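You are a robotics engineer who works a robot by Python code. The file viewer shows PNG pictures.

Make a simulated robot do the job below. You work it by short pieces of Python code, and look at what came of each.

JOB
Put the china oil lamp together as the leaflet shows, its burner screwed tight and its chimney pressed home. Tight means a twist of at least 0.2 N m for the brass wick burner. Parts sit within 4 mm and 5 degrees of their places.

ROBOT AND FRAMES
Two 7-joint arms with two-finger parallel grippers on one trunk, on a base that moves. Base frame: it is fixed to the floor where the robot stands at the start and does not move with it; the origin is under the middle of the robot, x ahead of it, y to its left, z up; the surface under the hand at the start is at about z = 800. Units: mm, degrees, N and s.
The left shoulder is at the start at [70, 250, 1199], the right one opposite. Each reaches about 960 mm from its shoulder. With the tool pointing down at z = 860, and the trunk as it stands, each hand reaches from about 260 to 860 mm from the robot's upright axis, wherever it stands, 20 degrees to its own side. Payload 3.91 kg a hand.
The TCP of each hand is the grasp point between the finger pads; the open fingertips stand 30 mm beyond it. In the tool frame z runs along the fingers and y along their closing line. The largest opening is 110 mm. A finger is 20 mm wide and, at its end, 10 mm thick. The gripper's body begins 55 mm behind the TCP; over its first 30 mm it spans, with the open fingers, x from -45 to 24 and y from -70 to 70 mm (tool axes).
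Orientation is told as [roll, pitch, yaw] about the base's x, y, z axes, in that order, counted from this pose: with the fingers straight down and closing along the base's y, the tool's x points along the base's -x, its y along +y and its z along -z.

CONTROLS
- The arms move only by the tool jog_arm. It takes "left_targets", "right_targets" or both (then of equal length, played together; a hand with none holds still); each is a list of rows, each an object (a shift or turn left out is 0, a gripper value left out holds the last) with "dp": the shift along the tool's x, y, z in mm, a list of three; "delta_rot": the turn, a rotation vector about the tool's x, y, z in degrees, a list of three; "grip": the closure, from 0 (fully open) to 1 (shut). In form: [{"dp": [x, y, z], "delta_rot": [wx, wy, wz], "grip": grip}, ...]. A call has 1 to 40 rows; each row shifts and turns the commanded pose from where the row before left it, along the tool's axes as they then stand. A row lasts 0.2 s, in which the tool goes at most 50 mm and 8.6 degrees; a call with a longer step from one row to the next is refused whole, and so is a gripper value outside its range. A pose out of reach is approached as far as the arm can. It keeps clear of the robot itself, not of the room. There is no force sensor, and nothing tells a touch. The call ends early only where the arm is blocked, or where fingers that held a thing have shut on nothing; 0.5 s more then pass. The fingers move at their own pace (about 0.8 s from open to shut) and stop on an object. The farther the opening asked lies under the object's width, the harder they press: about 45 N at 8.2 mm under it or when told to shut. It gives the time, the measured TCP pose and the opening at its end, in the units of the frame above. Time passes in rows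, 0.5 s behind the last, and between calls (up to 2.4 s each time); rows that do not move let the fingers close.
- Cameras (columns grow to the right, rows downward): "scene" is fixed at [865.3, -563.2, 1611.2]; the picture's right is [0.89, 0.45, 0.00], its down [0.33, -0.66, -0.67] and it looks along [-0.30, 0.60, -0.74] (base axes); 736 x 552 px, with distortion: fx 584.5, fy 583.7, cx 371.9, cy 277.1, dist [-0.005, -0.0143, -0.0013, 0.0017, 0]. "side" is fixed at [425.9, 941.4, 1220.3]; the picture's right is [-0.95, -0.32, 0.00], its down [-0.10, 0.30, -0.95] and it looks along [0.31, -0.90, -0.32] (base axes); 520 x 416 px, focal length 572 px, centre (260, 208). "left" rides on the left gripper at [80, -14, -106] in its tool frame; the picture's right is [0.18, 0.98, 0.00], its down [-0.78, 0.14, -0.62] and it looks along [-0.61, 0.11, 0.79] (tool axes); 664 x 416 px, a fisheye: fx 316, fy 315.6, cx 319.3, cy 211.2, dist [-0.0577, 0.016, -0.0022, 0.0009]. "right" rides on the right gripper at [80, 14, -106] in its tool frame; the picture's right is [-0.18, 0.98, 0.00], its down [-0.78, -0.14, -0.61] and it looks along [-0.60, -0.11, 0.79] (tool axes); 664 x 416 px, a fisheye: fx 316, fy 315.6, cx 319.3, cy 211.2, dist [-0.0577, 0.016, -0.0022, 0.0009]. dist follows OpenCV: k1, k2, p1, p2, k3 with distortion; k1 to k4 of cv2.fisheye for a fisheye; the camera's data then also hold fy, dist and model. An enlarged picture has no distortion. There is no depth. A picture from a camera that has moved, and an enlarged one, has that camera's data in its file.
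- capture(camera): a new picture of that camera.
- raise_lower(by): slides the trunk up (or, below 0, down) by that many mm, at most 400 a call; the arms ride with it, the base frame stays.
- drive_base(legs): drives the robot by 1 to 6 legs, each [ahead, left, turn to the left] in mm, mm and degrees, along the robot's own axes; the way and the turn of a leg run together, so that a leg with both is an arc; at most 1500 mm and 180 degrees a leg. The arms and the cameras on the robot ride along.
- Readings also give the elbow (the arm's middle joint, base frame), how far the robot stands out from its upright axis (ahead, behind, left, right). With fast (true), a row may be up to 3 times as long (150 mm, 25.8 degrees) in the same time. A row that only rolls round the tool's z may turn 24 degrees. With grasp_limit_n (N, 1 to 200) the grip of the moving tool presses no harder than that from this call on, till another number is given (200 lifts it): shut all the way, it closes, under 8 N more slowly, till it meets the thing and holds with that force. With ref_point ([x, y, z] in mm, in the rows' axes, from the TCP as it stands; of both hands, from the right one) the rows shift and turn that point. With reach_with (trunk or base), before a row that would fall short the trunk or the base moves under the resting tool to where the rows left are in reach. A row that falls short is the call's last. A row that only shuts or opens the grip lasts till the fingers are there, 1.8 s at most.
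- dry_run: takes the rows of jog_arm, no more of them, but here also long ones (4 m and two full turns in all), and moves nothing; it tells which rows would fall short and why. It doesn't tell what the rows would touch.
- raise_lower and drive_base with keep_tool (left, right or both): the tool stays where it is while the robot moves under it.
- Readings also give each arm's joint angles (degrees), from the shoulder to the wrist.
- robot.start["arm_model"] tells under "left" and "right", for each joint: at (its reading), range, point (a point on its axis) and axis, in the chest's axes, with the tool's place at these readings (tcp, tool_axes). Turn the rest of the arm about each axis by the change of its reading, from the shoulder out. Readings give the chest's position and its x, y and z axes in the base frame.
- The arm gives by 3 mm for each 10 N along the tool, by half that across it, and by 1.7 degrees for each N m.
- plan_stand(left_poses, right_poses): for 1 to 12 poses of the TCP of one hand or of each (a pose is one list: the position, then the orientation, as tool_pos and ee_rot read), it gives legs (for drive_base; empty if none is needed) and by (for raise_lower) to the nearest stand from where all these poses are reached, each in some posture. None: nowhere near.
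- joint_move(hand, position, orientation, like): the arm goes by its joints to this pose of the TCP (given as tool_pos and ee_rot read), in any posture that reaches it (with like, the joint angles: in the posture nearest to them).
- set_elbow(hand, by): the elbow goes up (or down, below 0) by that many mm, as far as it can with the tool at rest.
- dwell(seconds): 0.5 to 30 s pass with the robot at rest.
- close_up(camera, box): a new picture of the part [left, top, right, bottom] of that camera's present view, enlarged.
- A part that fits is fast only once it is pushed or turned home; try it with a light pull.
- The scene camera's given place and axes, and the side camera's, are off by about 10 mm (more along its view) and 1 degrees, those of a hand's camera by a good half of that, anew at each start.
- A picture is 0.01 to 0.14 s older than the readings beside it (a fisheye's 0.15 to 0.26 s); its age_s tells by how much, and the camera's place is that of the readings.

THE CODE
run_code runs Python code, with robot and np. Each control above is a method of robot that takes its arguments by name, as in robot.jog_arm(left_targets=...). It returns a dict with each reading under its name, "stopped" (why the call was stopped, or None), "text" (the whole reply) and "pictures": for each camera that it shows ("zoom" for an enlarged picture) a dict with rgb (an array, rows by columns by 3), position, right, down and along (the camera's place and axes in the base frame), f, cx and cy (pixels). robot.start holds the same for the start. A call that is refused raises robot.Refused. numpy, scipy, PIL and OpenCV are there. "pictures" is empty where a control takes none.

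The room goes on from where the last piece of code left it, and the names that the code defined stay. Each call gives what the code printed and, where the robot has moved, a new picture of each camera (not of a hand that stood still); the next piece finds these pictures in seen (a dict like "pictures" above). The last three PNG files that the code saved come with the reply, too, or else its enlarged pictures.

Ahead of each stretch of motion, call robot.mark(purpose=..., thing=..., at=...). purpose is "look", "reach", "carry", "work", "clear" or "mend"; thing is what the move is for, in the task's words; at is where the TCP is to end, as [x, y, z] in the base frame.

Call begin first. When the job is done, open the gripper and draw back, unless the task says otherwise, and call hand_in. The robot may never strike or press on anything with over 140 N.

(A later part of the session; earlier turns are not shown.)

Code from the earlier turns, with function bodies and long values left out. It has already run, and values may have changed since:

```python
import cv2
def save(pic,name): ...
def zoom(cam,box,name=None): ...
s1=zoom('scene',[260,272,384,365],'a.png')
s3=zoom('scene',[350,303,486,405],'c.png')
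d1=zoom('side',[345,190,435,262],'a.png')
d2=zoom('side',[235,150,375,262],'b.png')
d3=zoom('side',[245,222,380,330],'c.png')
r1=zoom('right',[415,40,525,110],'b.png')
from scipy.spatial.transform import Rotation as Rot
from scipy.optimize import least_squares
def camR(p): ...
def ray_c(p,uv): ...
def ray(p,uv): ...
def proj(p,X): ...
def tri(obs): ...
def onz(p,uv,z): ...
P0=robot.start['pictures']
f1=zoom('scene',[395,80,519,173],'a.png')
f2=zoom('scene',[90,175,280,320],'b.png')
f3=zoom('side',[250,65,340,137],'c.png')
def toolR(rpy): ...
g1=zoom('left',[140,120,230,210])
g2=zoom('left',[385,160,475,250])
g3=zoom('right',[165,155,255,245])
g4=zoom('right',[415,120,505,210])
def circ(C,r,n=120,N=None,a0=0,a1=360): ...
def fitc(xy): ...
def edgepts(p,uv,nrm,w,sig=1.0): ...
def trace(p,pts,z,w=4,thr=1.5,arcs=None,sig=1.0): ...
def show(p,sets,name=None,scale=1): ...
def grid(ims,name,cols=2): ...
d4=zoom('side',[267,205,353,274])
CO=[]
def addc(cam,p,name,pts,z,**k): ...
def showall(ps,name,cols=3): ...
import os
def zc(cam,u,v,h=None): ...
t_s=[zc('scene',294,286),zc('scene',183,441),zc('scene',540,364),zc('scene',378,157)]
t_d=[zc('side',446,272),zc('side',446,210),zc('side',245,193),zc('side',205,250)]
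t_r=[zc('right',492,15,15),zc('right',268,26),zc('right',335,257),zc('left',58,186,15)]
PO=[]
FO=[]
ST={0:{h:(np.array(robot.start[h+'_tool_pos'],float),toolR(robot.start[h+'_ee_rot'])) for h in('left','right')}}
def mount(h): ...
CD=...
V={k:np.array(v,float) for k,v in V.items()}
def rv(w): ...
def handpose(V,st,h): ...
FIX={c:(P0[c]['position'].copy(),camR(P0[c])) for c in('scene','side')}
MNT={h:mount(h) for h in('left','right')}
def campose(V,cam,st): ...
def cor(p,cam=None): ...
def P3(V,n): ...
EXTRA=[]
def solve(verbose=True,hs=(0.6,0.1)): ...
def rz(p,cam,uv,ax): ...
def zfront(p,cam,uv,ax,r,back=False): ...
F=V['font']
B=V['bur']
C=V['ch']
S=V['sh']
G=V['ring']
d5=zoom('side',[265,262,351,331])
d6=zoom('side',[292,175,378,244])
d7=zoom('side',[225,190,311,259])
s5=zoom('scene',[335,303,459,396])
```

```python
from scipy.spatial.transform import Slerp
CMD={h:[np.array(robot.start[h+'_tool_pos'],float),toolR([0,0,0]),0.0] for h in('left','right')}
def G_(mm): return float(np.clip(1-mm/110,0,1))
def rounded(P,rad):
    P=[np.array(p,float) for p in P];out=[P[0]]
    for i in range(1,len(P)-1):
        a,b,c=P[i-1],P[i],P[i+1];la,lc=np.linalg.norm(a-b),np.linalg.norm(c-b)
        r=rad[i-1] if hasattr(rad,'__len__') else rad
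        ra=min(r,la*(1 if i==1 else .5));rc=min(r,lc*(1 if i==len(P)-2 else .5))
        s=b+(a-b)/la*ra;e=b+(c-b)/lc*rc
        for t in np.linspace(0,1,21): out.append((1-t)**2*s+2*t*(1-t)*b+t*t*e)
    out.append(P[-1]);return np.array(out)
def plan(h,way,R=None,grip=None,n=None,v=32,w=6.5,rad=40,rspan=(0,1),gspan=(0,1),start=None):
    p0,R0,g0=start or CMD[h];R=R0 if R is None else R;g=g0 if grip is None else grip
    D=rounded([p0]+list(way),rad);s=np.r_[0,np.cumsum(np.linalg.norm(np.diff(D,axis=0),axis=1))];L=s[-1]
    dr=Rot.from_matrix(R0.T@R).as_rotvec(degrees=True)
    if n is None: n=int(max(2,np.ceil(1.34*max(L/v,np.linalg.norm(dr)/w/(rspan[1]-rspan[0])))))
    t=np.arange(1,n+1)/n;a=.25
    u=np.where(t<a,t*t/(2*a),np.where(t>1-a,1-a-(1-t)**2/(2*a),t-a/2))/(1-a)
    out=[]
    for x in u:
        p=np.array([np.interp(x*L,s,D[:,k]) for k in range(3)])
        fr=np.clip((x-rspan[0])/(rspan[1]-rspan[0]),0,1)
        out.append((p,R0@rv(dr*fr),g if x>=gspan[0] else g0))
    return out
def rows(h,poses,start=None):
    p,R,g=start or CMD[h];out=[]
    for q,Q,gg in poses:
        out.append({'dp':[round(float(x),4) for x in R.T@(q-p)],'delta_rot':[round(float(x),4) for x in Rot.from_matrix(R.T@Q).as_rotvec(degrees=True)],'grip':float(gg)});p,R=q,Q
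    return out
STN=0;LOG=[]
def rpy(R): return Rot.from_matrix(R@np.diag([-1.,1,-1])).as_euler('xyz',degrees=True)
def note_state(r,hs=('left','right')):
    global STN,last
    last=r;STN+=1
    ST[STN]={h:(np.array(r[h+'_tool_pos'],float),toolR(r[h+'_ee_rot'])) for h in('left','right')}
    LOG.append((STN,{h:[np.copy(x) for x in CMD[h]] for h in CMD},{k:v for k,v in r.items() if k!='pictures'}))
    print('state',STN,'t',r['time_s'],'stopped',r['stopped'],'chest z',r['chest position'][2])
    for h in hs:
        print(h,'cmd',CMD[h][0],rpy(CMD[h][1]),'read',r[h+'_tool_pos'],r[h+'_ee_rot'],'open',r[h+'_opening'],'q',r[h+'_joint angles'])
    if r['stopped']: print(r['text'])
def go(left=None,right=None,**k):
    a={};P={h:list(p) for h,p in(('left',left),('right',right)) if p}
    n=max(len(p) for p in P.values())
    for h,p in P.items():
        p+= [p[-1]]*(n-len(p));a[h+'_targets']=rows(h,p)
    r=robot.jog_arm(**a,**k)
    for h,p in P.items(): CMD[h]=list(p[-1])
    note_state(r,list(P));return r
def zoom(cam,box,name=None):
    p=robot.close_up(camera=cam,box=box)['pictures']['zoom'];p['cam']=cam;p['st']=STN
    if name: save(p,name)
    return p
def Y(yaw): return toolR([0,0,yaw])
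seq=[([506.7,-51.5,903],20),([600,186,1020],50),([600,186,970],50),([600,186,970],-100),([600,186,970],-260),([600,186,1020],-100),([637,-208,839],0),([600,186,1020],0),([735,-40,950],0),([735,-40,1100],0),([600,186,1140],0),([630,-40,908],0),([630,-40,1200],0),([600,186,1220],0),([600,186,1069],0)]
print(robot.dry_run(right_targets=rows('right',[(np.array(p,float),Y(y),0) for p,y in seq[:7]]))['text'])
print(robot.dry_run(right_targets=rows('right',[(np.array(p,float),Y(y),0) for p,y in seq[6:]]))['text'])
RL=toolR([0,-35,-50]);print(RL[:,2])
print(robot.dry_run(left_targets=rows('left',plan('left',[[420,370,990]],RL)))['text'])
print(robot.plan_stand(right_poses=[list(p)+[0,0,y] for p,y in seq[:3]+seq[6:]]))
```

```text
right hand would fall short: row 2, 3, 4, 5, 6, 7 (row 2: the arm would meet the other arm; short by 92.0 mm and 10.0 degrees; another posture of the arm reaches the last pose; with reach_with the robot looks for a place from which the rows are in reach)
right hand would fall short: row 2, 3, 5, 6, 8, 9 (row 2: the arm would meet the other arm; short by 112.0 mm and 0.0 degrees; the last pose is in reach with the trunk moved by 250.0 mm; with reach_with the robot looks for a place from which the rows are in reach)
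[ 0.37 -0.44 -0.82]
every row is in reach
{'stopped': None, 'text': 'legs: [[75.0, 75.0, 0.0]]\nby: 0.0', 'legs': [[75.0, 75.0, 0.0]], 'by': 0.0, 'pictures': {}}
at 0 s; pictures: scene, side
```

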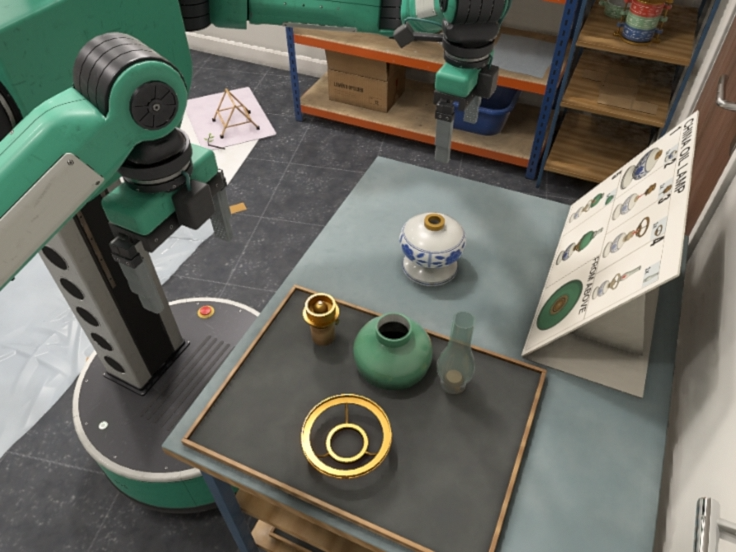

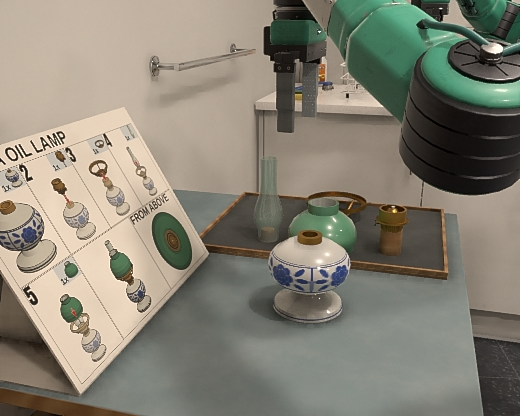

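```python
AM=robot.start['arm_model'];CH0=np.array(robot.start['chest position']);CA=np.array(robot.start['chest axes']).T
def fk(h,q,dz=0):
    m=AM[h];R=np.eye(3);t=np.zeros(3);pts=[]
    for i in range(7):
        a=np.array(m['axis'][i]);a=a/np.linalg.norm(a);p=np.array(m['point'][i]);pts.append(R@p+t)
        Ri=rv(a*(q[i]-m['at'][i]));t=R@(p-Ri@p)+t;R=R@Ri
    W=lambda x:CH0+[0,0,dz]+CA@x
    return W(R@np.array(m['tcp'])+t),CA@R@np.array(m['tool_axes']).T,np.array([W(p) for p in pts])
def ik(h,p,R,q0,dz=0,wq=0.02):
    lo,hi=np.array(AM[h]['range']).T;q0=np.clip(q0,lo+.01,hi-.01)
    def f(q):
        a,b,_=fk(h,q,dz);return np.r_[a-p,3*Rot.from_matrix(b.T@R).as_rotvec(degrees=True),wq*(q-q0)]
    s=least_squares(f,q0,bounds=(lo,hi));return s.x,np.linalg.norm(s.fun[:6])
for dz in (0,100,200):
    q=np.array(AM['right']['at']);print('dz',dz)
    for p,y in seq:
        q,e=ik('right',np.array(p,float),Y(y),q,dz);print(p,y,q.round(0),round(e,1),fk('right',q,dz)[2][3].round(0))
for dz in (0,150):
    q=np.array(AM['left']['at'])
    for p,R,_ in plan('left',[[420,370,990]],RL): q,e=ik('left',p,R,q,dz)
    print(q.round(0),e,fk('left',q,dz)[2].round(0))
```

```text
dz 0
[506.7, -51.5, 903] 20 [  69.   26.  -81.  107. -108.   95. -121.] 0.0 [ 415. -410. 1070.]
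[600, 186, 1020] 50 [  84.  -11.  -78.   60. -102.   98. -160.] 0.0 [ 457. -152. 1160.]
[600, 186, 970] 50 [  80.  -11.  -81.   60. -104.   95. -160.] 0.0 [ 454. -154. 1134.]
[600, 186, 970] -100 [  68.  -15.  -61.   60. -127.  106.  -16.] 0.0 [ 429. -129. 1067.]
[600, 186, 970] -260 [  58.  -23.  -42.   60. -153.  115.  133.] 0.0 [ 388.  -84. 1020.]
[600, 186, 1020] -100 [  72.  -16.  -58.   60. -125.  111.  -15.] 0.0 [ 435. -124. 1091.]
[637, -208, 839] 0 [  59.   35.  -69.   86. -115.   91. -134.] 0.0 [ 367. -462. 1032.]
[600, 186, 1020] 0 [  78.  -13.  -68.   60. -113.  104. -112.] 0.0 [ 449. -142. 1125.]
[735, -40, 950] 0 [  75.    7.  -68.   56. -114.   97. -136.] 0.0 [ 458. -283. 1102.]
[735, -40, 1100] 0 [  86.    6.  -64.   55. -109.  108. -135.] 0.0 [ 470. -275. 1181.]
[600, 186, 1140] 0 [  89.  -15.  -63.   56. -107.  111. -112.] 0.0 [ 452. -128. 1200.]
[630, -40, 908] 0 [  67.   17.  -71.   82. -114.   98. -120.] 0.0 [ 430. -348. 1052.]
[630, -40, 1200] 0 [  94.   14.  -66.   77.  -92.  115. -117.] 0.0 [ 461. -331. 1234.]
[600, 186, 1220] 0 [ 101.  -16.  -68.   49.  -94.  111. -114.] 0.0 [ 442. -123. 1279.]
[600, 186, 1069] 0 [  88.  -12.  -76.   60. -100.  102. -110.] 0.0 [ 458. -149. 1188.]
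dz 100
[506.7, -51.5, 903] 20 [  62.   25.  -87.  101. -116.   86. -124.] 0.0 [ 398. -404. 1127.]
[600, 186, 1020] 50 [  76.  -11.  -82.   59. -108.   92. -161.] 0.0 [ 448. -152. 1206.]
[600, 186, 970] 50 [  72.  -12.  -84.   56. -110.   88. -163.] 0.0 [ 440. -147. 1182.]
[600, 186, 970] -100 [  60.  -15.  -63.   56. -134.   99.  -20.] 0.0 [ 406. -127. 1118.]
[600, 186, 970] -260 [  50.  -23.  -42.   56. -161.  106.  129.] 0.0 [ 358.  -82. 1076.]
[600, 186, 1020] -100 [  63.  -15.  -61.   58. -132.  103.  -18.] 0.0 [ 416. -127. 1137.]
[637, -208, 839] 0 [  54.   31.  -73.   77. -119.   81. -137.] 0.0 [ 359. -443. 1098.]
[600, 186, 1020] 0 [  70.  -13.  -73.   58. -118.   97. -114.] 0.0 [ 436. -144. 1173.]
[735, -40, 950] 0 [  69.    6.  -71.   50. -117.   88. -139.] 0.0 [ 445. -270. 1159.]
[735, -40, 1100] 0 [  78.    7.  -67.   57. -112.  101. -135.] 0.0 [ 463. -284. 1226.]
[600, 186, 1140] 0 [  80.  -13.  -68.   60. -112.  106. -112.] 0.0 [ 451. -140. 1237.]
[630, -40, 908] 0 [  61.   16.  -75.   76. -119.   89. -123.] 0.0 [ 413. -340. 1112.]
[630, -40, 1200] 0 [  81.   15.  -63.   83. -102.  113. -117.] 0.0 [ 459. -337. 1250.]
[600, 186, 1220] 0 [  88.  -14.  -66.   57. -105.  109. -111.] 0.0 [ 454. -135. 1295.]
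[600, 186, 1069] 0 [  76.  -12.  -74.   60. -111.   99. -112.] 0.0 [ 448. -148. 1211.]
dz 200
[506.7, -51.5, 903] 20 [  56.   23.  -91.   91. -123.   77. -128.] 0.0 [ 381. -387. 1186.]
[600, 186, 1020] 50 [  68.  -13.  -86.   51. -112.   84. -165.] 0.0 [ 429. -139. 1257.]
[600, 186, 970] 50 [  65.  -15.  -88.   45. -114.   79. -168.] 0.0 [ 415. -126. 1237.]
[600, 186, 970] -100 [  56.  -17.  -68.   45. -135.   87.  -23.] 0.0 [ 387. -115. 1193.]
[600, 186, 970] -260 [  46.  -23.  -44.   45. -162.   93.  127.] 0.0 [ 343.  -81. 1159.]
[600, 186, 1020] -100 [  58.  -16.  -65.   51. -135.   93.  -21.] 0.0 [ 396. -123. 1203.]
[637, -208, 839] 0 [  50.   26.  -77.   63. -120.   70. -142.] 0.0 [ 356. -407. 1166.]
[600, 186, 1020] 0 [  64.  -14.  -77.   51. -122.   88. -117.] 0.0 [ 416. -135. 1233.]
[735, -40, 950] 0 [  64.    1.  -74.   37. -118.   78. -144.] 0.0 [ 432. -235. 1226.]
[735, -40, 1100] 0 [  72.    7.  -71.   54. -114.   92. -137.] 0.0 [ 453. -280. 1282.]
[600, 186, 1140] 0 [  72.  -12.  -73.   59. -116.   98. -113.] 0.0 [ 440. -145. 1286.]
[630, -40, 908] 0 [  56.   13.  -79.   66. -122.   79. -127.] 0.0 [ 398. -318. 1179.]
[630, -40, 1200] 0 [  74.   17.  -69.   84. -107.  105. -118.] 0.0 [ 446. -350. 1302.]
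[600, 186, 1220] 0 [  80.  -12.  -71.   60. -109.  103. -111.] 0.0 [ 452. -146. 1336.]
[600, 186, 1069] 0 [  69.  -12.  -79.   56. -116.   91. -114.] 0.0 [ 432. -144. 1263.]
[ 46.  98. -60. 132.  97. -43. -20.] 0.0012627563358946564 [[  71.  174. 1199.]
 [  71.  250. 1199.]
 [  58.  368. 1211.]
 [  48.  648. 1235.]
 [ 152.  597. 1205.]
 [ 350.  453. 1146.]
 [ 370.  429. 1101.]]
[ 35.  88. -71. 123.  79. -28. -18.] 0.0019099877244852215 [[  71.  174. 1349.]
 [  71.  250. 1349.]
 [  73.  370. 1346.]
 [  93.  649. 1328.]
 [ 182.  598. 1265.]
 [ 350.  453. 1146.]
 [ 370.  429. 1101.]]
at 0 s; pictures: none, as the robot has not moved
```

```python
RL=toolR([0,-50,-47])
pr=plan('right',[[506.7,-51.5,1040],[506.7,-51.5,945]],Y(45),G_(72),rad=70,rspan=(0,.9),v=36)
pl=plan('left',[[432,362,1035]],RL,n=len(pr)+1)
pr2=pr+[pr[-1]]
print(len(pr),max(np.linalg.norm(r['delta_rot']) for r in rows('left',pl)))
t=robot.dry_run(left_targets=rows('left',pl),right_targets=rows('right',pr2))['text'];print(t)
if 'every row' in t:
    robot.mark(purpose='reach',thing='brass wick burner',at=[506.7,-51.5,903.5])
    r=go(left=pl,right=pr)
    for h in('left','right'):
        p=r['pictures'][h];T,R=ST[STN][h];print(h,R.T@(p['position']-T),Rot.from_matrix(MNT[h][1].T@R.T@camR(p)).as_rotvec(degrees=True))
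```

```text
12 6.930066468656704
every row is in reach
state 1 t 3.8 stopped None chest z 1199.7
left cmd [ 432.  362. 1035.] [  0. -50. -47.] read [429.9, 361.4, 1035.7] [0.1, -50.1, -46.8] open 109.9 q [51.8, 103.6, -65.0, 134.2, 110.2, -27.9, -29.5]
right cmd [506.7 -51.5 945. ] [ 0.  0. 45.] read [505.3, -52.5, 946.4] [-0.3, -0.1, 44.9] open 71.9 q [81.5, 27.4, -89.6, 109.5, -98.7, 89.1, -142.9]
Traceback (most recent call last):
  File "code17", line 12, in <module>
    p=r['pictures'][h];T,R=ST[STN][h];print(h,R.T@(p['position']-T),Rot.from_matrix(MNT[h][1].T@R.T@camR(p)).as_rotvec(degrees=True))
      ~~~~~~~~~~~~~^^^
KeyError: 'left'
at 4 s; pictures: scene, right, left, side
```

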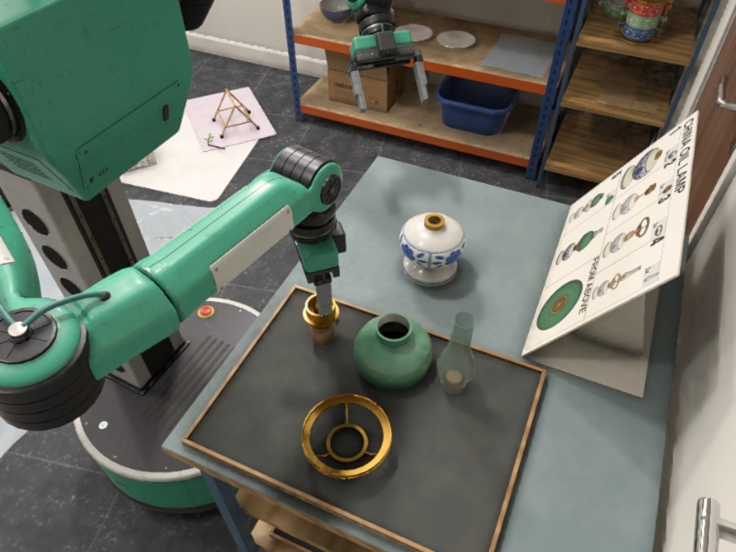

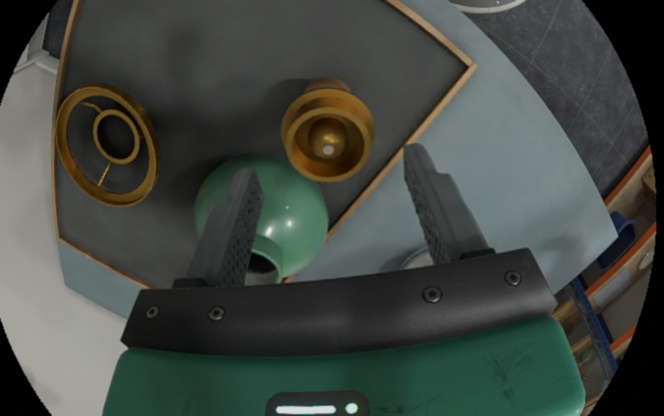

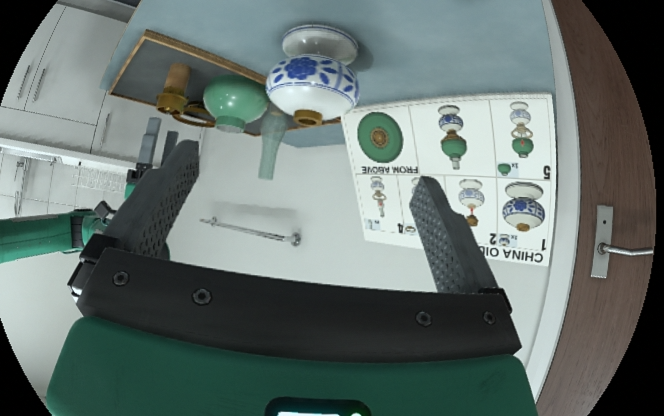

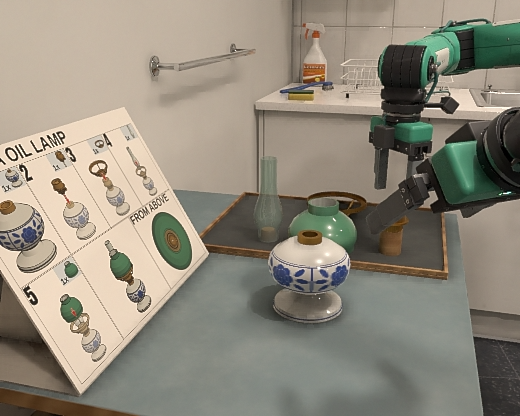

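```python
for h in('left','right'):
    p=seen[h];T,R=ST[STN][h];print(h,R.T@(p['position']-T),Rot.from_matrix(MNT[h][1].T@R.T@camR(p)).as_rotvec(degrees=True))
def zat(cam,X,rad,name=None):
    """enlarged picture around world point X, covering about +-rad mm"""
    q=dict(P0[cam]);q['st']=STN;q=cor(q,cam);X=np.array(X,float)
    d=X-q['position'];d/=np.linalg.norm(d);U=proj(q,circ(X,rad,24,N=d));u,v=proj(q,X)[0]
    H,W=q['rgb'].shape[:2]
    if cam in FIX:
        hv=max(np.ptp(U[:,1])/2,H/12);h=hv*W/H
        u=min(max(u,h),W-h);v=min(max(v,hv),H-hv);box=[u-h,v-hv,u+h,v+hv]
    else: box=[max(U[:,0].min(),0),max(U[:,1].min(),0),min(U[:,0].max(),W),min(U[:,1].max(),H)]
    return zoom(cam,[int(round(b)) for b in box],name)
def cdef(n): a,b,c=CD[n];return np.r_[V[a],V[b]],V[c][0]
def auto(p,names,w=6,add=True,**k):
    out=[]
    for n in names:
        C,r=cdef(n);q=cor(p);E,c,rr=trace(q,proj(q,circ(C,r,8)),C[2],w=w,**k)
        print(p['cam'],n,len(E),'off',c-C[:2],'dr',round(rr-r,2));out.append(E)
        if add: CO.append((p['cam'],p,n,E))
    return out
def pred(p,names): return [proj(cor(p),circ(*cdef(n),60)) for n in names]
def tipw(h,op):
    T,R=handpose(V,STN,h);return T+np.array([[x,y*op/2,30] for y in(-1,1) for x in(10,-10)])@R.T
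a1=zat('right',cdef('bur_o')[0],32);a2=zat('right',cdef('ring_i')[0],60);a3=zat('left',[*F,900],45);a4=zat('left',[*B,895],55)
grid([show(a1,pred(a1,['bur_o'])),show(a2,pred(a2,['hub_o','ring_i'])),show(a3,pred(a3,['col_o'])),show(a4,pred(a4,['bur_o'])+[proj(cor(a4),tipw('right',71.9))])],'a.png')
a5=zoom('left',[340,85,560,275]);save(a5['rgb'][::-1,::-1],'b.png')
b1=zat('side',tipw('right',72).mean(0),40);b2=zat('scene',tipw('right',72).mean(0),40);b3=zat('scene',tipw('left',110).mean(0),60);b4=zoom('right',[235,125,425,225])
grid([show(b1,[proj(cor(b1),tipw('right',71.9))]),show(b2,[proj(cor(b2),tipw('right',71.9))]),show(b3,[proj(cor(b3),tipw('left',110))]),show(b4,[proj(cor(b4),tipw('right',71.9))])],'c.png')
```

```text
left [  79.82  -15.23 -105.93] [ 0.08  0.07 -0.04]
right [  80.59   14.86 -105.52] [-0.01  0.14  0.02]
at 4 s; pictures: a.png, b.png, c.png
```

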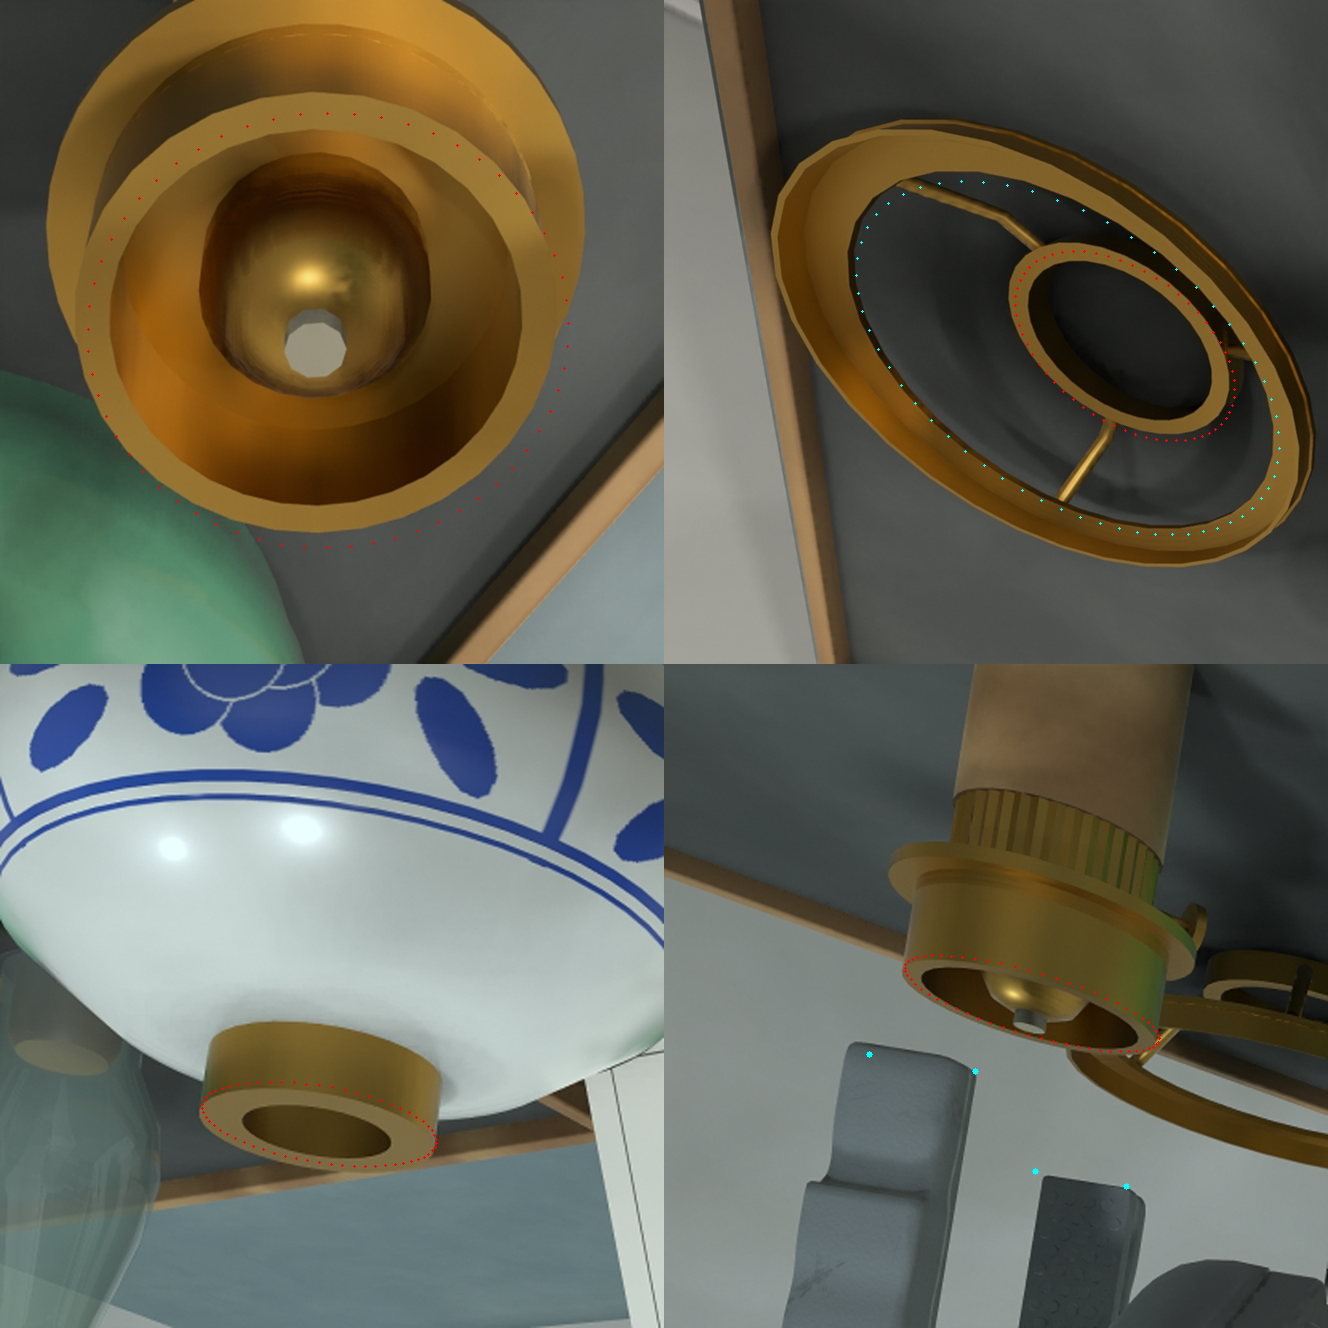

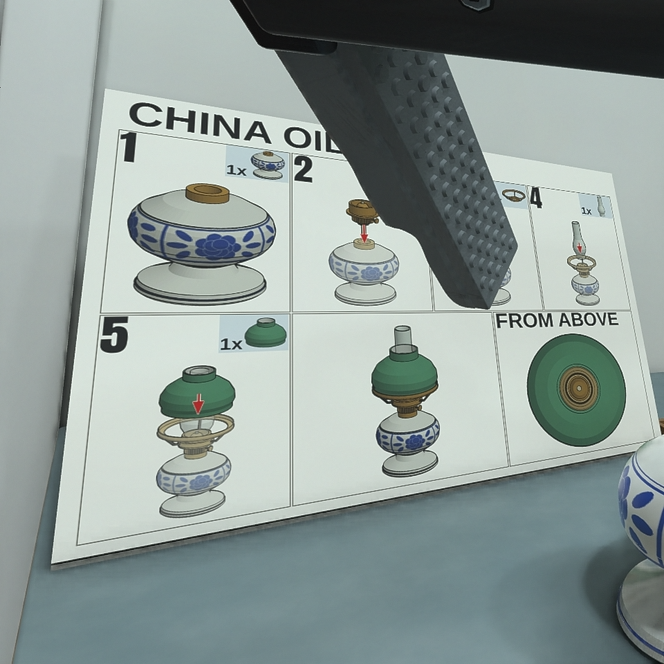

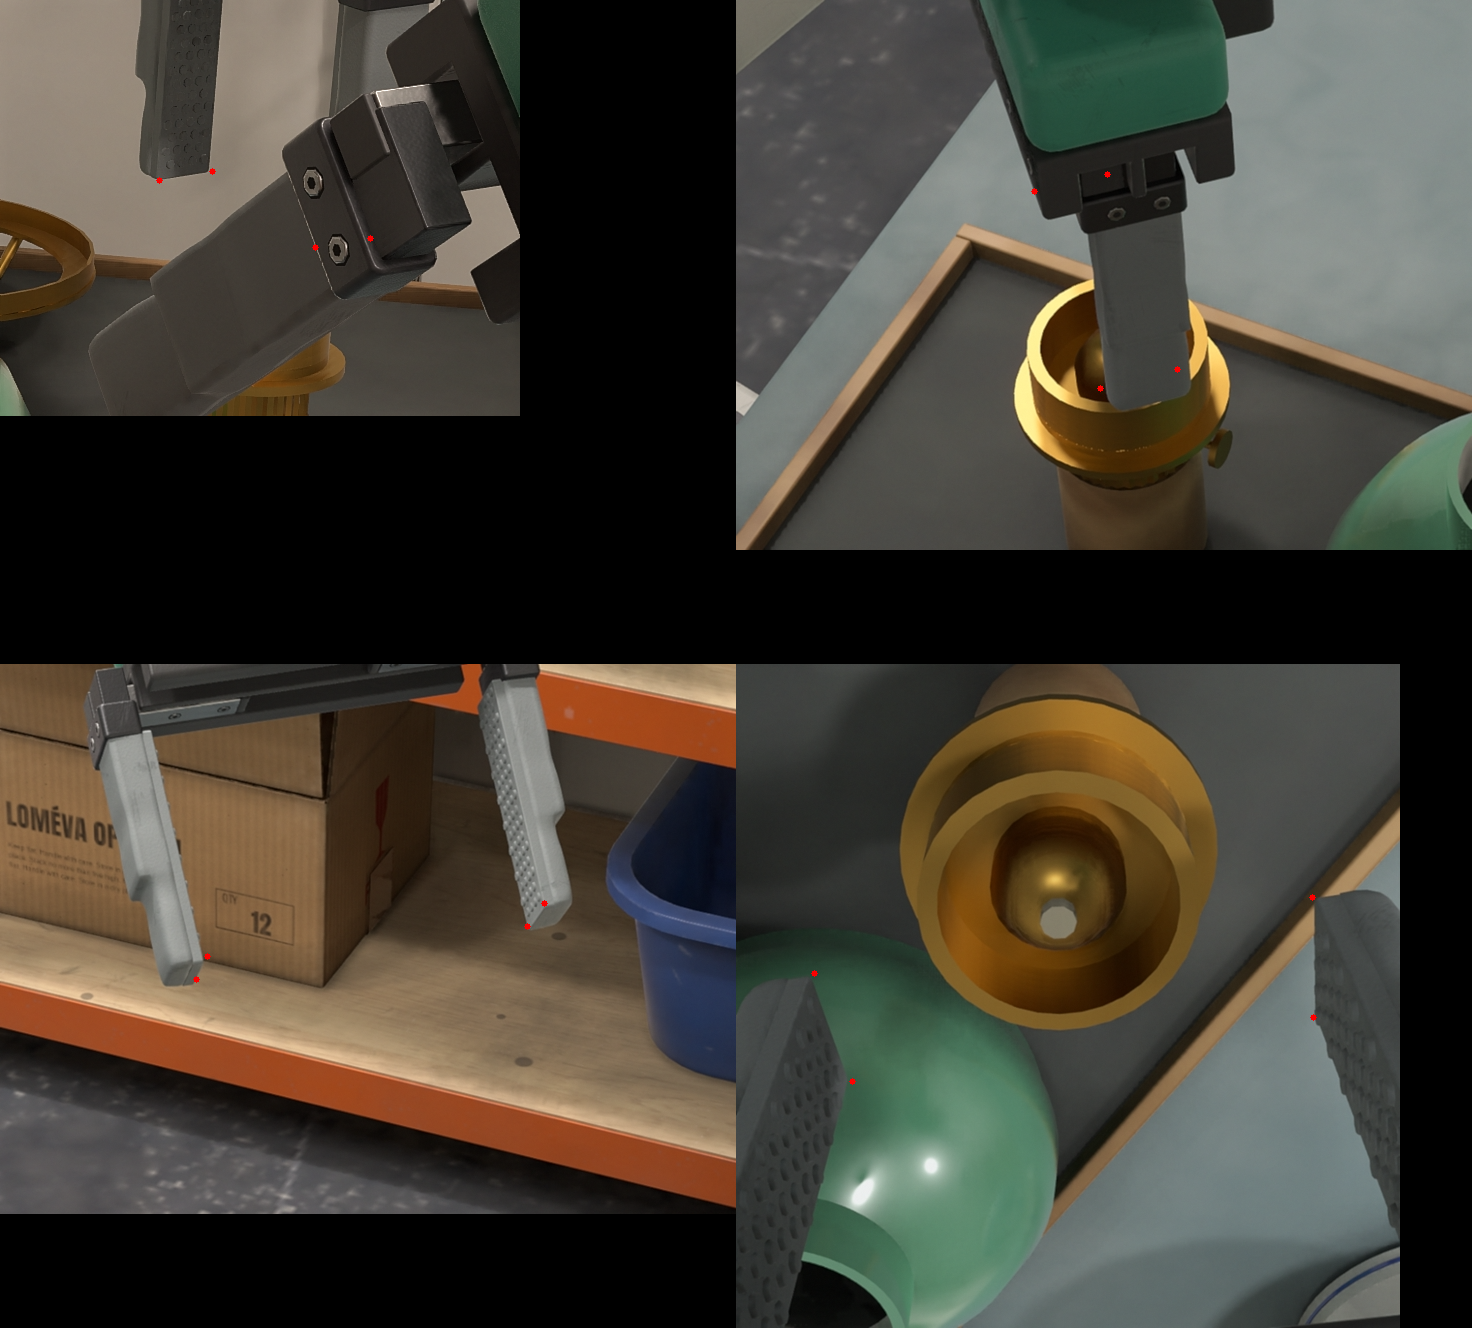

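```python
addc('right',a1,'bur_o',[(75,315),(557,325),(315,92),(318,532)],890,w=6)
addc('right',a1,'bur_i',[(110,320),(522,325),(315,129),(318,505)],890,w=6)
addc('right',a2,'hub_o',[(344,292),(566,385),(410,242),(500,434)],816.6)
addc('right',a2,'hub_i',[(364,300),(549,378),(420,260),(495,420)],816.6)
addc('right',a2,'ring_i',[(184,262),(609,440),(295,171),(505,528)],837.4)
addc('left',a3,'col_o',[(200,450),(438,482),(280,424),(360,508)],918)
addc('left',a3,'col_i',[(242,458),(392,478),(290,441),(345,495)],918)
addc('left',a4,'bur_o',[(239,310),(496,375),(290,296),(460,390)],890)
addc('left',a4,'bur_i',[(257,315),(476,371),(300,304),(445,384)],890)
for cam,p,h,x,uv,s in [('right',b4,'right',(10,-35.95,30),(75,312),2.5),('right',b4,'right',(-10,-35.95,30),(111,415),2.5),
 ('right',b4,'right',(10,35.95,30),(580,235),2.5),('right',b4,'right',(-10,35.95,30),(579,351),2.5),
 ('side',b1,'right',(-10,-35.95,30),(159,180),2),('side',b1,'right',(10,-35.95,30),(209,172),2),
 ('left',a4,'right',(10,-35.95,30),(379,512),3),('left',a4,'right',(-10,-35.95,30),(467,524),3),
 ('scene',b3,'left',(10,55,30),(529,265),2),('scene',b3,'left',(-10,55,30),(546,241),2),('scene',b3,'left',(10,-55,30),(193,317),2),('scene',b3,'left',(-10,-55,30),(203,295),2)]:
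    FO.append((cam,p,h,np.array(x,float),np.array(uv,float),s))
STC={}
def camtcp(p,h):
    Rt=camR(p)@MNT[h][1].T;return p['position']-Rt@MNT[h][0],Rt
for st,ps in((0,P0),(1,seen)):
    STC[st]={h:camtcp(ps[h],h) for h in MNT}
    for h in MNT: print(st,h,'read',ST[st][h][0],rpy(ST[st][h][1]),'by camera data',STC[st][h][0],rpy(STC[st][h][1]))
V['pad']=np.zeros(3)
def padpt(W,x): return x+np.array([np.sign(x[0]),np.sign(x[1]),1])*W['pad']
def solve(verbose=True,hs=(0.6,0.1),only=None):
    for o in CO+PO+FO:
        if o[0] in MNT: V.setdefault('h_%s_%s'%(o[0],o[1]['st']),np.zeros(6))
    for o in FO: V.setdefault('h_%s_%s'%(o[2],o[1]['st']),np.zeros(6))
    keys=list(V) if only is None else only;ix=np.cumsum([0]+[len(V[k]) for k in keys])
    unp=lambda x:{k:x[ix[i]:ix[i+1]] for i,k in enumerate(keys)}
    CR=[ray_c(p,E[::max(1,len(E)//30)]) for _,p,_,E in CO]
    def res(x,parts=False):
        W={**V,**unp(x)};out=[];cache={}
        def cp(cam,p):
            k=(cam,p['st'] if cam in MNT else 0)
            if k not in cache: cache[k]=campose(W,*k)
            return cache[k]
        for (cam,p,n,E),rc in zip(CO,CR):
            o,R=cp(cam,p);a,b,c=CD[n];d=rc@R.T;t=(W[b][0]-o[2])/d[:,2];X=o+d*t[:,None]
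            e=X[:,:2]-W[a];rr=np.linalg.norm(e,axis=1);u=np.c_[e/rr[:,None],0*rr];tg=np.c_[-u[:,1],u[:,0],0*rr]
            m=np.cross(d,tg);m/=np.linalg.norm(m,axis=1,keepdims=True)
            out.append((cam+str(p['st'])+n,(rr-W[c][0])*abs((m*u).sum(1))/0.25))
        for cam,p,n,uv,s in PO:
            o,R=cp(cam,p);c=(P3(W,n)-o)@R;out.append((cam+str(p['st'])+n,(c[:2]/c[2]*p['f']+[p['cx'],p['cy']]-uv)/s))
        for cam,p,h,x_,uv,s in FO:
            o,R=cp(cam,p);T,Rt=handpose(W,p['st'],h);c=(T+Rt@padpt(W,x_)-o)@R;out.append((cam+str(p['st'])+'F'+h,(c[:2]/c[2]*p['f']+[p['cx'],p['cy']]-uv)/s))
        for k in keys:
            if k.startswith('cam_'): out.append((k,W[k]/([8,8,14,.8,.8,.8] if k[4:] in FIX else [4,4,6,.5,.5,.5])))
            if k.startswith('h_'):
                out.append((k,W[k]/np.repeat(hs,3)))
                _,h,st=k.split('_');st=int(st)
                if h in STC.get(st,{}):
                    T,R=handpose(W,st,h);Tc,Rc=STC[st][h]
                    out.append((k+'c',np.r_[T-Tc,np.degrees(cv2.Rodrigues(R@Rc.T)[0].ravel())]/np.repeat(hs,3)))
        out.append(('pad',W['pad']/[.6,1,.4]))
        for f in EXTRA: out.append(('extra',np.atleast_1d(f(W))))
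        return out if parts else np.concatenate([r for _,r in out])
    s=least_squares(res,np.concatenate([V[k] for k in keys]),x_scale='jac',max_nfev=15)
    s=least_squares(res,s.x,loss='soft_l1',f_scale=2,x_scale='jac',max_nfev=10)
    V.update(unp(s.x));sd=unp(np.sqrt(np.diag(np.linalg.pinv(s.jac.T@s.jac))))
    if verbose:
        print([(n,round(float(np.sqrt((r**2).mean())),1)) for n,r in res(s.x,True) if np.sqrt((r**2).mean())>0.9])
        for k in keys: print(k,V[k],'+-',sd[k])
    return sd
_=solve()
for st in(0,1):
    for h in MNT: T,R=handpose(V,st,h);print(st,h,T,rpy(R))
T,R=handpose(V,1,'right');print('burner rim in tool',R.T@(cdef('bur_o')[0]-T))
```

```text
right bur_o 142 [500.49 -48.79] 24.22
right bur_i 157 [500.5 -48.8] 20.71
right hub_o 159 [ 627.53 -205.22] 29.45
right hub_i 160 [ 627.55 -205.23] 24.52
right ring_i 122 [ 627.81 -205.24] 51.68
left col_o 149 [595.36 180.75] 18.05
left col_i 160 [595.34 180.78] 11.47
left bur_o 151 [497.03 -56.16] 23.82
left bur_i 160 [497.02 -56.11] 20.37
0 left read [ 618.7  199.7 1109.9] [0.  0.1 0. ] by camera data [ 617.16  198.43 1110.5 ] [-0.03  0.07  0.06]
0 right read [ 474.  -245.1 1162.5] [0. 0. 0.] by camera data [ 473.97 -245.75 1161.57] [ 0.09  0.01 -0.09]
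1 left read [ 429.9  361.4 1035.7] [  0.1 -50.1 -46.8] by camera data [ 429.32  360.87 1035.72] [  0.02 -50.02 -46.68]
1 right read [505.3 -52.5 946.4] [-0.3 -0.1 44.9] by camera data [504.31 -52.25 946.13] [-0.19 -0.13 44.97]
[('side0ch_o', 1.3), ('side0A', 1.3), ('scene0B', 0.9), ('side1Fright', 1.5), ('cam_right', 1.0), ('h_right_1c', 1.0)]
font [600.03 185.53] +- [0.33 0.35]
zcol [918.29] +- [0.44]
r_col_o [17.92] +- [0.03]
r_col_i [11.38] +- [0.03]
bur [505.95 -52.47] +- [0.31 0.31]
zbur [890.35] +- [0.45]
r_bur_o [23.95] +- [0.04]
r_bur_i [20.43] +- [0.04]
sh [629.76 -41.45] +- [0.33 0.34]
zsh [892.48] +- [0.45]
r_sh_o [27.96] +- [0.05]
r_sh_i [25.06] +- [0.04]
ring [ 636.98 -209.44] +- [0.42 0.43]
zhub [816.51] +- [0.48]
r_hub_o [29.9] +- [0.04]
r_hub_i [24.95] +- [0.04]
zring [837.41] +- [0.48]
r_ring_i [52.66] +- [0.06]
ch [735.32 -40.87] +- [0.39 0.4 ]
zch [967.2] +- [0.46]
r_ch_o [15.88] +- [0.04]
A [402.78  21.94] +- [0.37 0.42]
B [ 419.69 -316.06] +- [0.49 0.56]
C [860.72  45.29] +- [0.59 0.59]
D [ 877.69 -293.64] +- [0.74 0.7 ]
ztray [814.05] +- [0.54]
E [818.71  68.94 811.63] +- [0.53 0.54 0.61]
cam_scene [-5.   -1.61 21.56  0.72 -0.32 -0.12] +- [1.   0.93 1.1  0.05 0.06 0.05]
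cam_side [ 3.5  -1.3   2.91 -0.32  0.36  0.05] +- [0.95 0.73 1.25 0.04 0.06 0.04]
cam_left [ 3.62 -1.75  4.55 -0.28  0.43 -0.08] +- [0.27 0.34 0.49 0.07 0.07 0.06]
cam_right [-3.71 -1.91  2.43 -0.74 -0.66 -0.57] +- [0.23 0.34 0.47 0.07 0.07 0.06]
h_left_0 [-0.47 -1.18  0.07 -0.03 -0.03 -0.01] +- [0.35 0.34 0.3  0.06 0.06 0.06]
h_right_0 [-0.31 -0.67  0.1   0.02 -0.01 -0.06] +- [0.36 0.4  0.34 0.06 0.06 0.05]
pad [-0.24  0.64 -0.27] +- [0.1  0.13 0.39]
h_right_1 [ 0.09  1.15 -0.02  0.04  0.02  0.06] +- [0.3  0.32 0.31 0.06 0.06 0.05]
h_left_1 [-0.64 -0.37 -0.35 -0.01  0.08  0.06] +- [0.38 0.37 0.33 0.05 0.06 0.05]
0 left [ 618.23  198.52 1109.97] [-0.03  0.07 -0.01]
0 right [ 473.69 -245.77 1162.6 ] [ 0.02 -0.01 -0.06]
1 left [ 429.26  361.03 1035.35] [  0.01 -50.05 -46.67]
1 right [505.39 -51.35 946.38] [-0.26 -0.12 44.96]
burner rim in tool [ 0.51 -0.93 56.04]
at 4 s; pictures: none, as the robot has not moved
```

```python
robot.mark(purpose='reach',thing='brass wick burner',at=[506,-52.5,904])
tgt=CMD['right'][0]+[0.56,-1.12,-42.4]
r=go(right=plan('right',[tgt],toolR([0.2,0.1,45]),n=4))
def tcam(p,h=None):
    """picture with its camera pose in the tool frame"""
    h=h or p['cam'];mp,mR=MNT[h];d=V['cam_'+h];R=mR@rv(d[3:]);q=dict(p);q.update(position=mp+mR@d[:3],right=R[:,0],down=R[:,1],along=R[:,2]);return q
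def cres(q,E,C,N,r):
    d=ray(q,E);o=q['position'];t=((C-o)@N)/(d@N);e=o+d*t[:,None]-C;rr=np.linalg.norm(e,axis=1);u=e/rr[:,None]
    m=np.cross(d,np.cross(N,u));m/=np.linalg.norm(m,axis=1,keepdims=True);return (rr-r)*abs((m*u).sum(1))
def nrm(t): n=np.array([np.radians(t[0]),np.radians(t[1]),1]);return n/np.linalg.norm(n)
def track(obs,C,tilt=(0,0),ws=(8,4,2.5),free_tilt=True,thr=1.5,tsig=3.,pr=True):
    """obs: [(picture with pose,[(dz,r,(a0,a1) optional)])]; fits centre C and tilt of a round part"""
    x=np.r_[C,tilt].astype(float);t0=np.array(tilt,float)
    for w in ws:
        L=[]
        for q,cs in obs:
            for c in cs:
                N=nrm(x[3:]);U=proj(q,circ(x[:3]+N*c[0],c[1],180,N));T=np.roll(U,-1,0)-np.roll(U,1,0);Nn=np.c_[T[:,1],-T[:,0]];Nn/=np.linalg.norm(Nn,axis=1,keepdims=True)
                if len(c)>2:
                    a=np.arange(180)*2.;m=np.zeros(180,bool)
                    for a0,a1 in c[2:]: m|=((a-a0)%360)<=(a1-a0)
                    U=U[m];Nn=Nn[m]
                E,s=edgepts(q,U,Nn,w);E=E[s>thr]
                if len(E): L.append((q,E,c[0],c[1]))
        def f(x):
            N=nrm(x[3:]);return np.concatenate([cres(q,E,x[:3]+N*dz,N,r)/0.15 for q,E,dz,r in L])
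        if free_tilt: x=least_squares(f,x,loss='cauchy').x
        else: x[:3]=least_squares(lambda y:f(np.r_[y,t0]),x[:3],loss='cauchy').x
    N=nrm(x[3:]);ims=[];inl=[]
    for q,cs in obs:
        S=[]
        for qq,E,dz,r in L:
            if qq is q: e=cres(q,E,x[:3]+N*dz,N,r);S.append(E[abs(e)<.3]);inl.append((int((abs(e)<.3).sum()),len(e)))
        ims.append(show(q,S))
    if pr: print('centre',x[:3],'tilt',x[3:],'inliers',inl)
    return x,ims
a1=zoom('right',[265,120,385,240])
x,ims=track([(tcam(a1),[(0,23.95),(0,20.43)])],[0,0,13.5],ws=(14,8,4,2.5))
grid(ims,'a.png',1)
```

```text
state 2 t 4.9 stopped None chest z 1199.7
right cmd [507.26 -52.62 902.6 ] [ 0.2  0.1 45. ] read [505.2, -52.5, 904.3] [0.2, 0.1, 44.8] open 71.9 q [78.1, 27.3, -91.9, 107.9, -102.3, 86.1, -143.8]
centre [ 0.19  0.37 15.15] tilt [-4.65  3.94] inliers [(119, 120), (122, 125)]
at 5 s; pictures: scene, right, side, a.png
```

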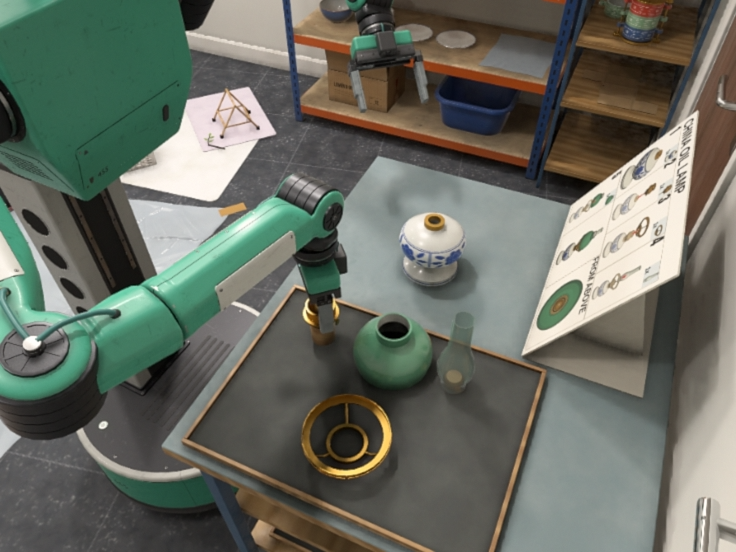

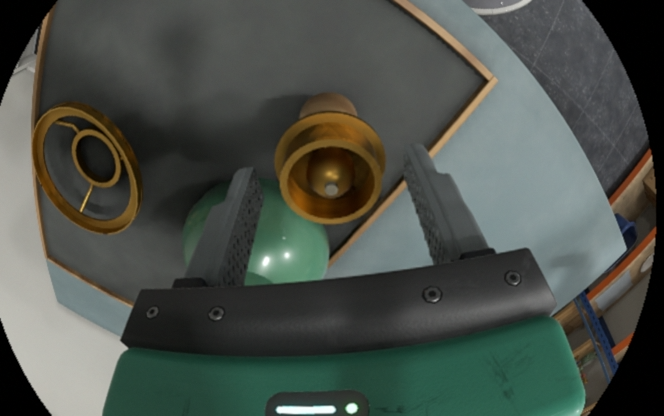

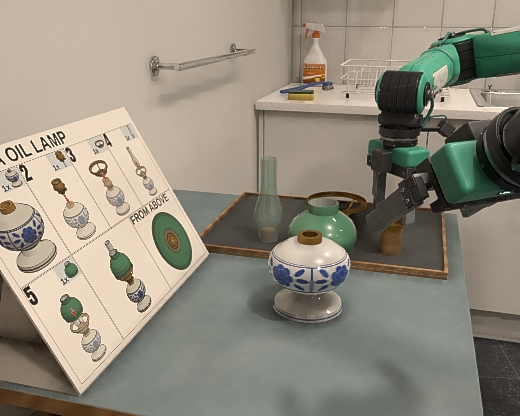

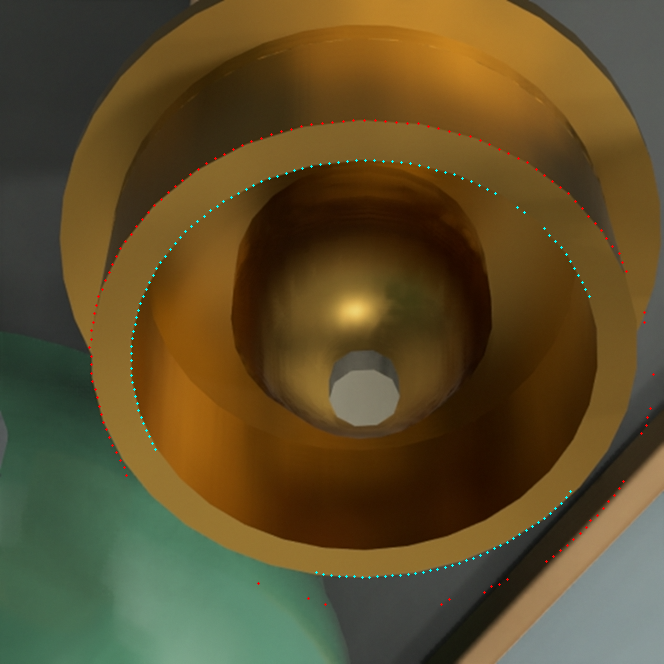

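```python
def init(obs,C0,tilt=(0,0)):
    N=nrm(tilt)
    return least_squares(lambda C:np.concatenate([cres(q,np.array(E,float),C+N*dz,N,r) for q,E,dz,r in obs]),np.array(C0,float)).x
q=tcam(a1)
C=init([(q,[(91,355),(637,345),(365,121),(365,577)],0,23.95),(q,[(131,355),(597,350),(365,160),(365,549)],0,20.43)],[0,0,14]);print(C)
x,ims=track([(q,[(0,23.95),(0,20.43)])],C,ws=(5,3))
grid(ims,'a.png',1)
print(camtcp(seen['right'],'right')[0])
```

```text
[-1.13 -0.17 19.32]
centre [-1.04 -0.17 19.22] tilt [ 0.13 -0.3 ] inliers [(180, 180), (180, 180)]
[505.17 -52.09 903.65]
at 5 s; pictures: a.png
```

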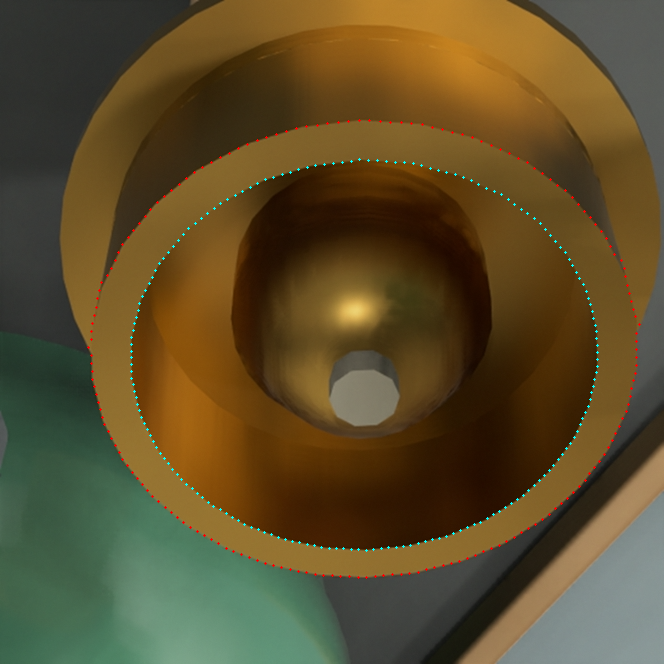

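```python
rr=robot.capture(camera='right');print(rr['text']);print({k:v for k,v in rr.items() if k not in('pictures','text')})
a1=zoom('right',[265,120,385,240]);print(a1['age_s'],camtcp(a1,'right')[0])
save(a1,'a.png')
a4=zat('left',[*B,885],55,'b.png')
```

```text
taken
{'stopped': None, 'taken': ''}
0.223 [505.17 -52.09 903.65]
at 5 s; pictures: a.png, b.png
```

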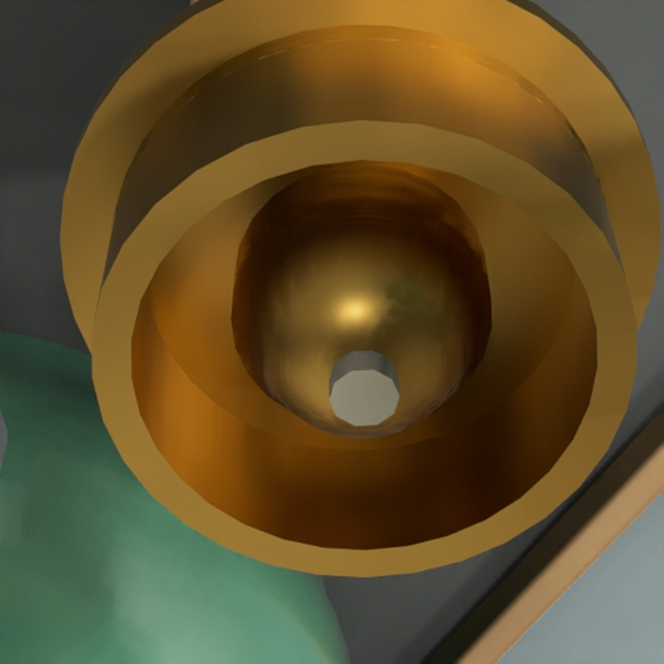

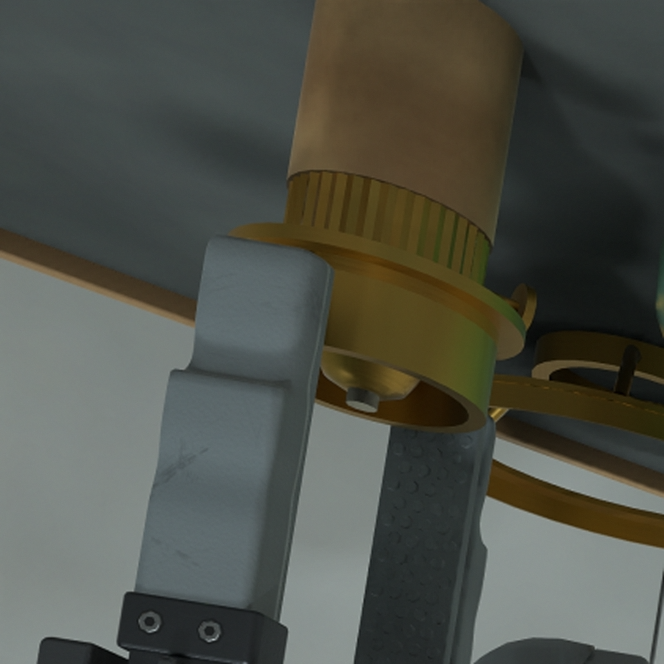

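```python
note_state(robot.dwell(seconds=0.5),['right'])
a1=zoom('right',[265,120,385,240]);print(a1['age_s'],camtcp(a1,'right')[0])
q=tcam(a1)
x,ims=track([(q,[(0,23.95),(0,20.43)])],[-1,-0.2,13.6],ws=(10,5,3))
grid(ims,'a.png',1)
```

```text
state 3 t 5.4 stopped None chest z 1199.7
right cmd [507.26 -52.62 902.6 ] [ 0.2  0.1 45. ] read [505.0, -52.5, 904.6] [0.1, 0.1, 44.8] open 71.9 q [78.2, 27.3, -91.9, 108.0, -102.3, 86.1, -143.7]
0.201 [504.98 -52.07 904.06]
centre [-1.01  0.03 14.98] tilt [ 0.03 -0.07] inliers [(180, 180), (180, 180)]
at 5 s; pictures: scene, side, a.png
```

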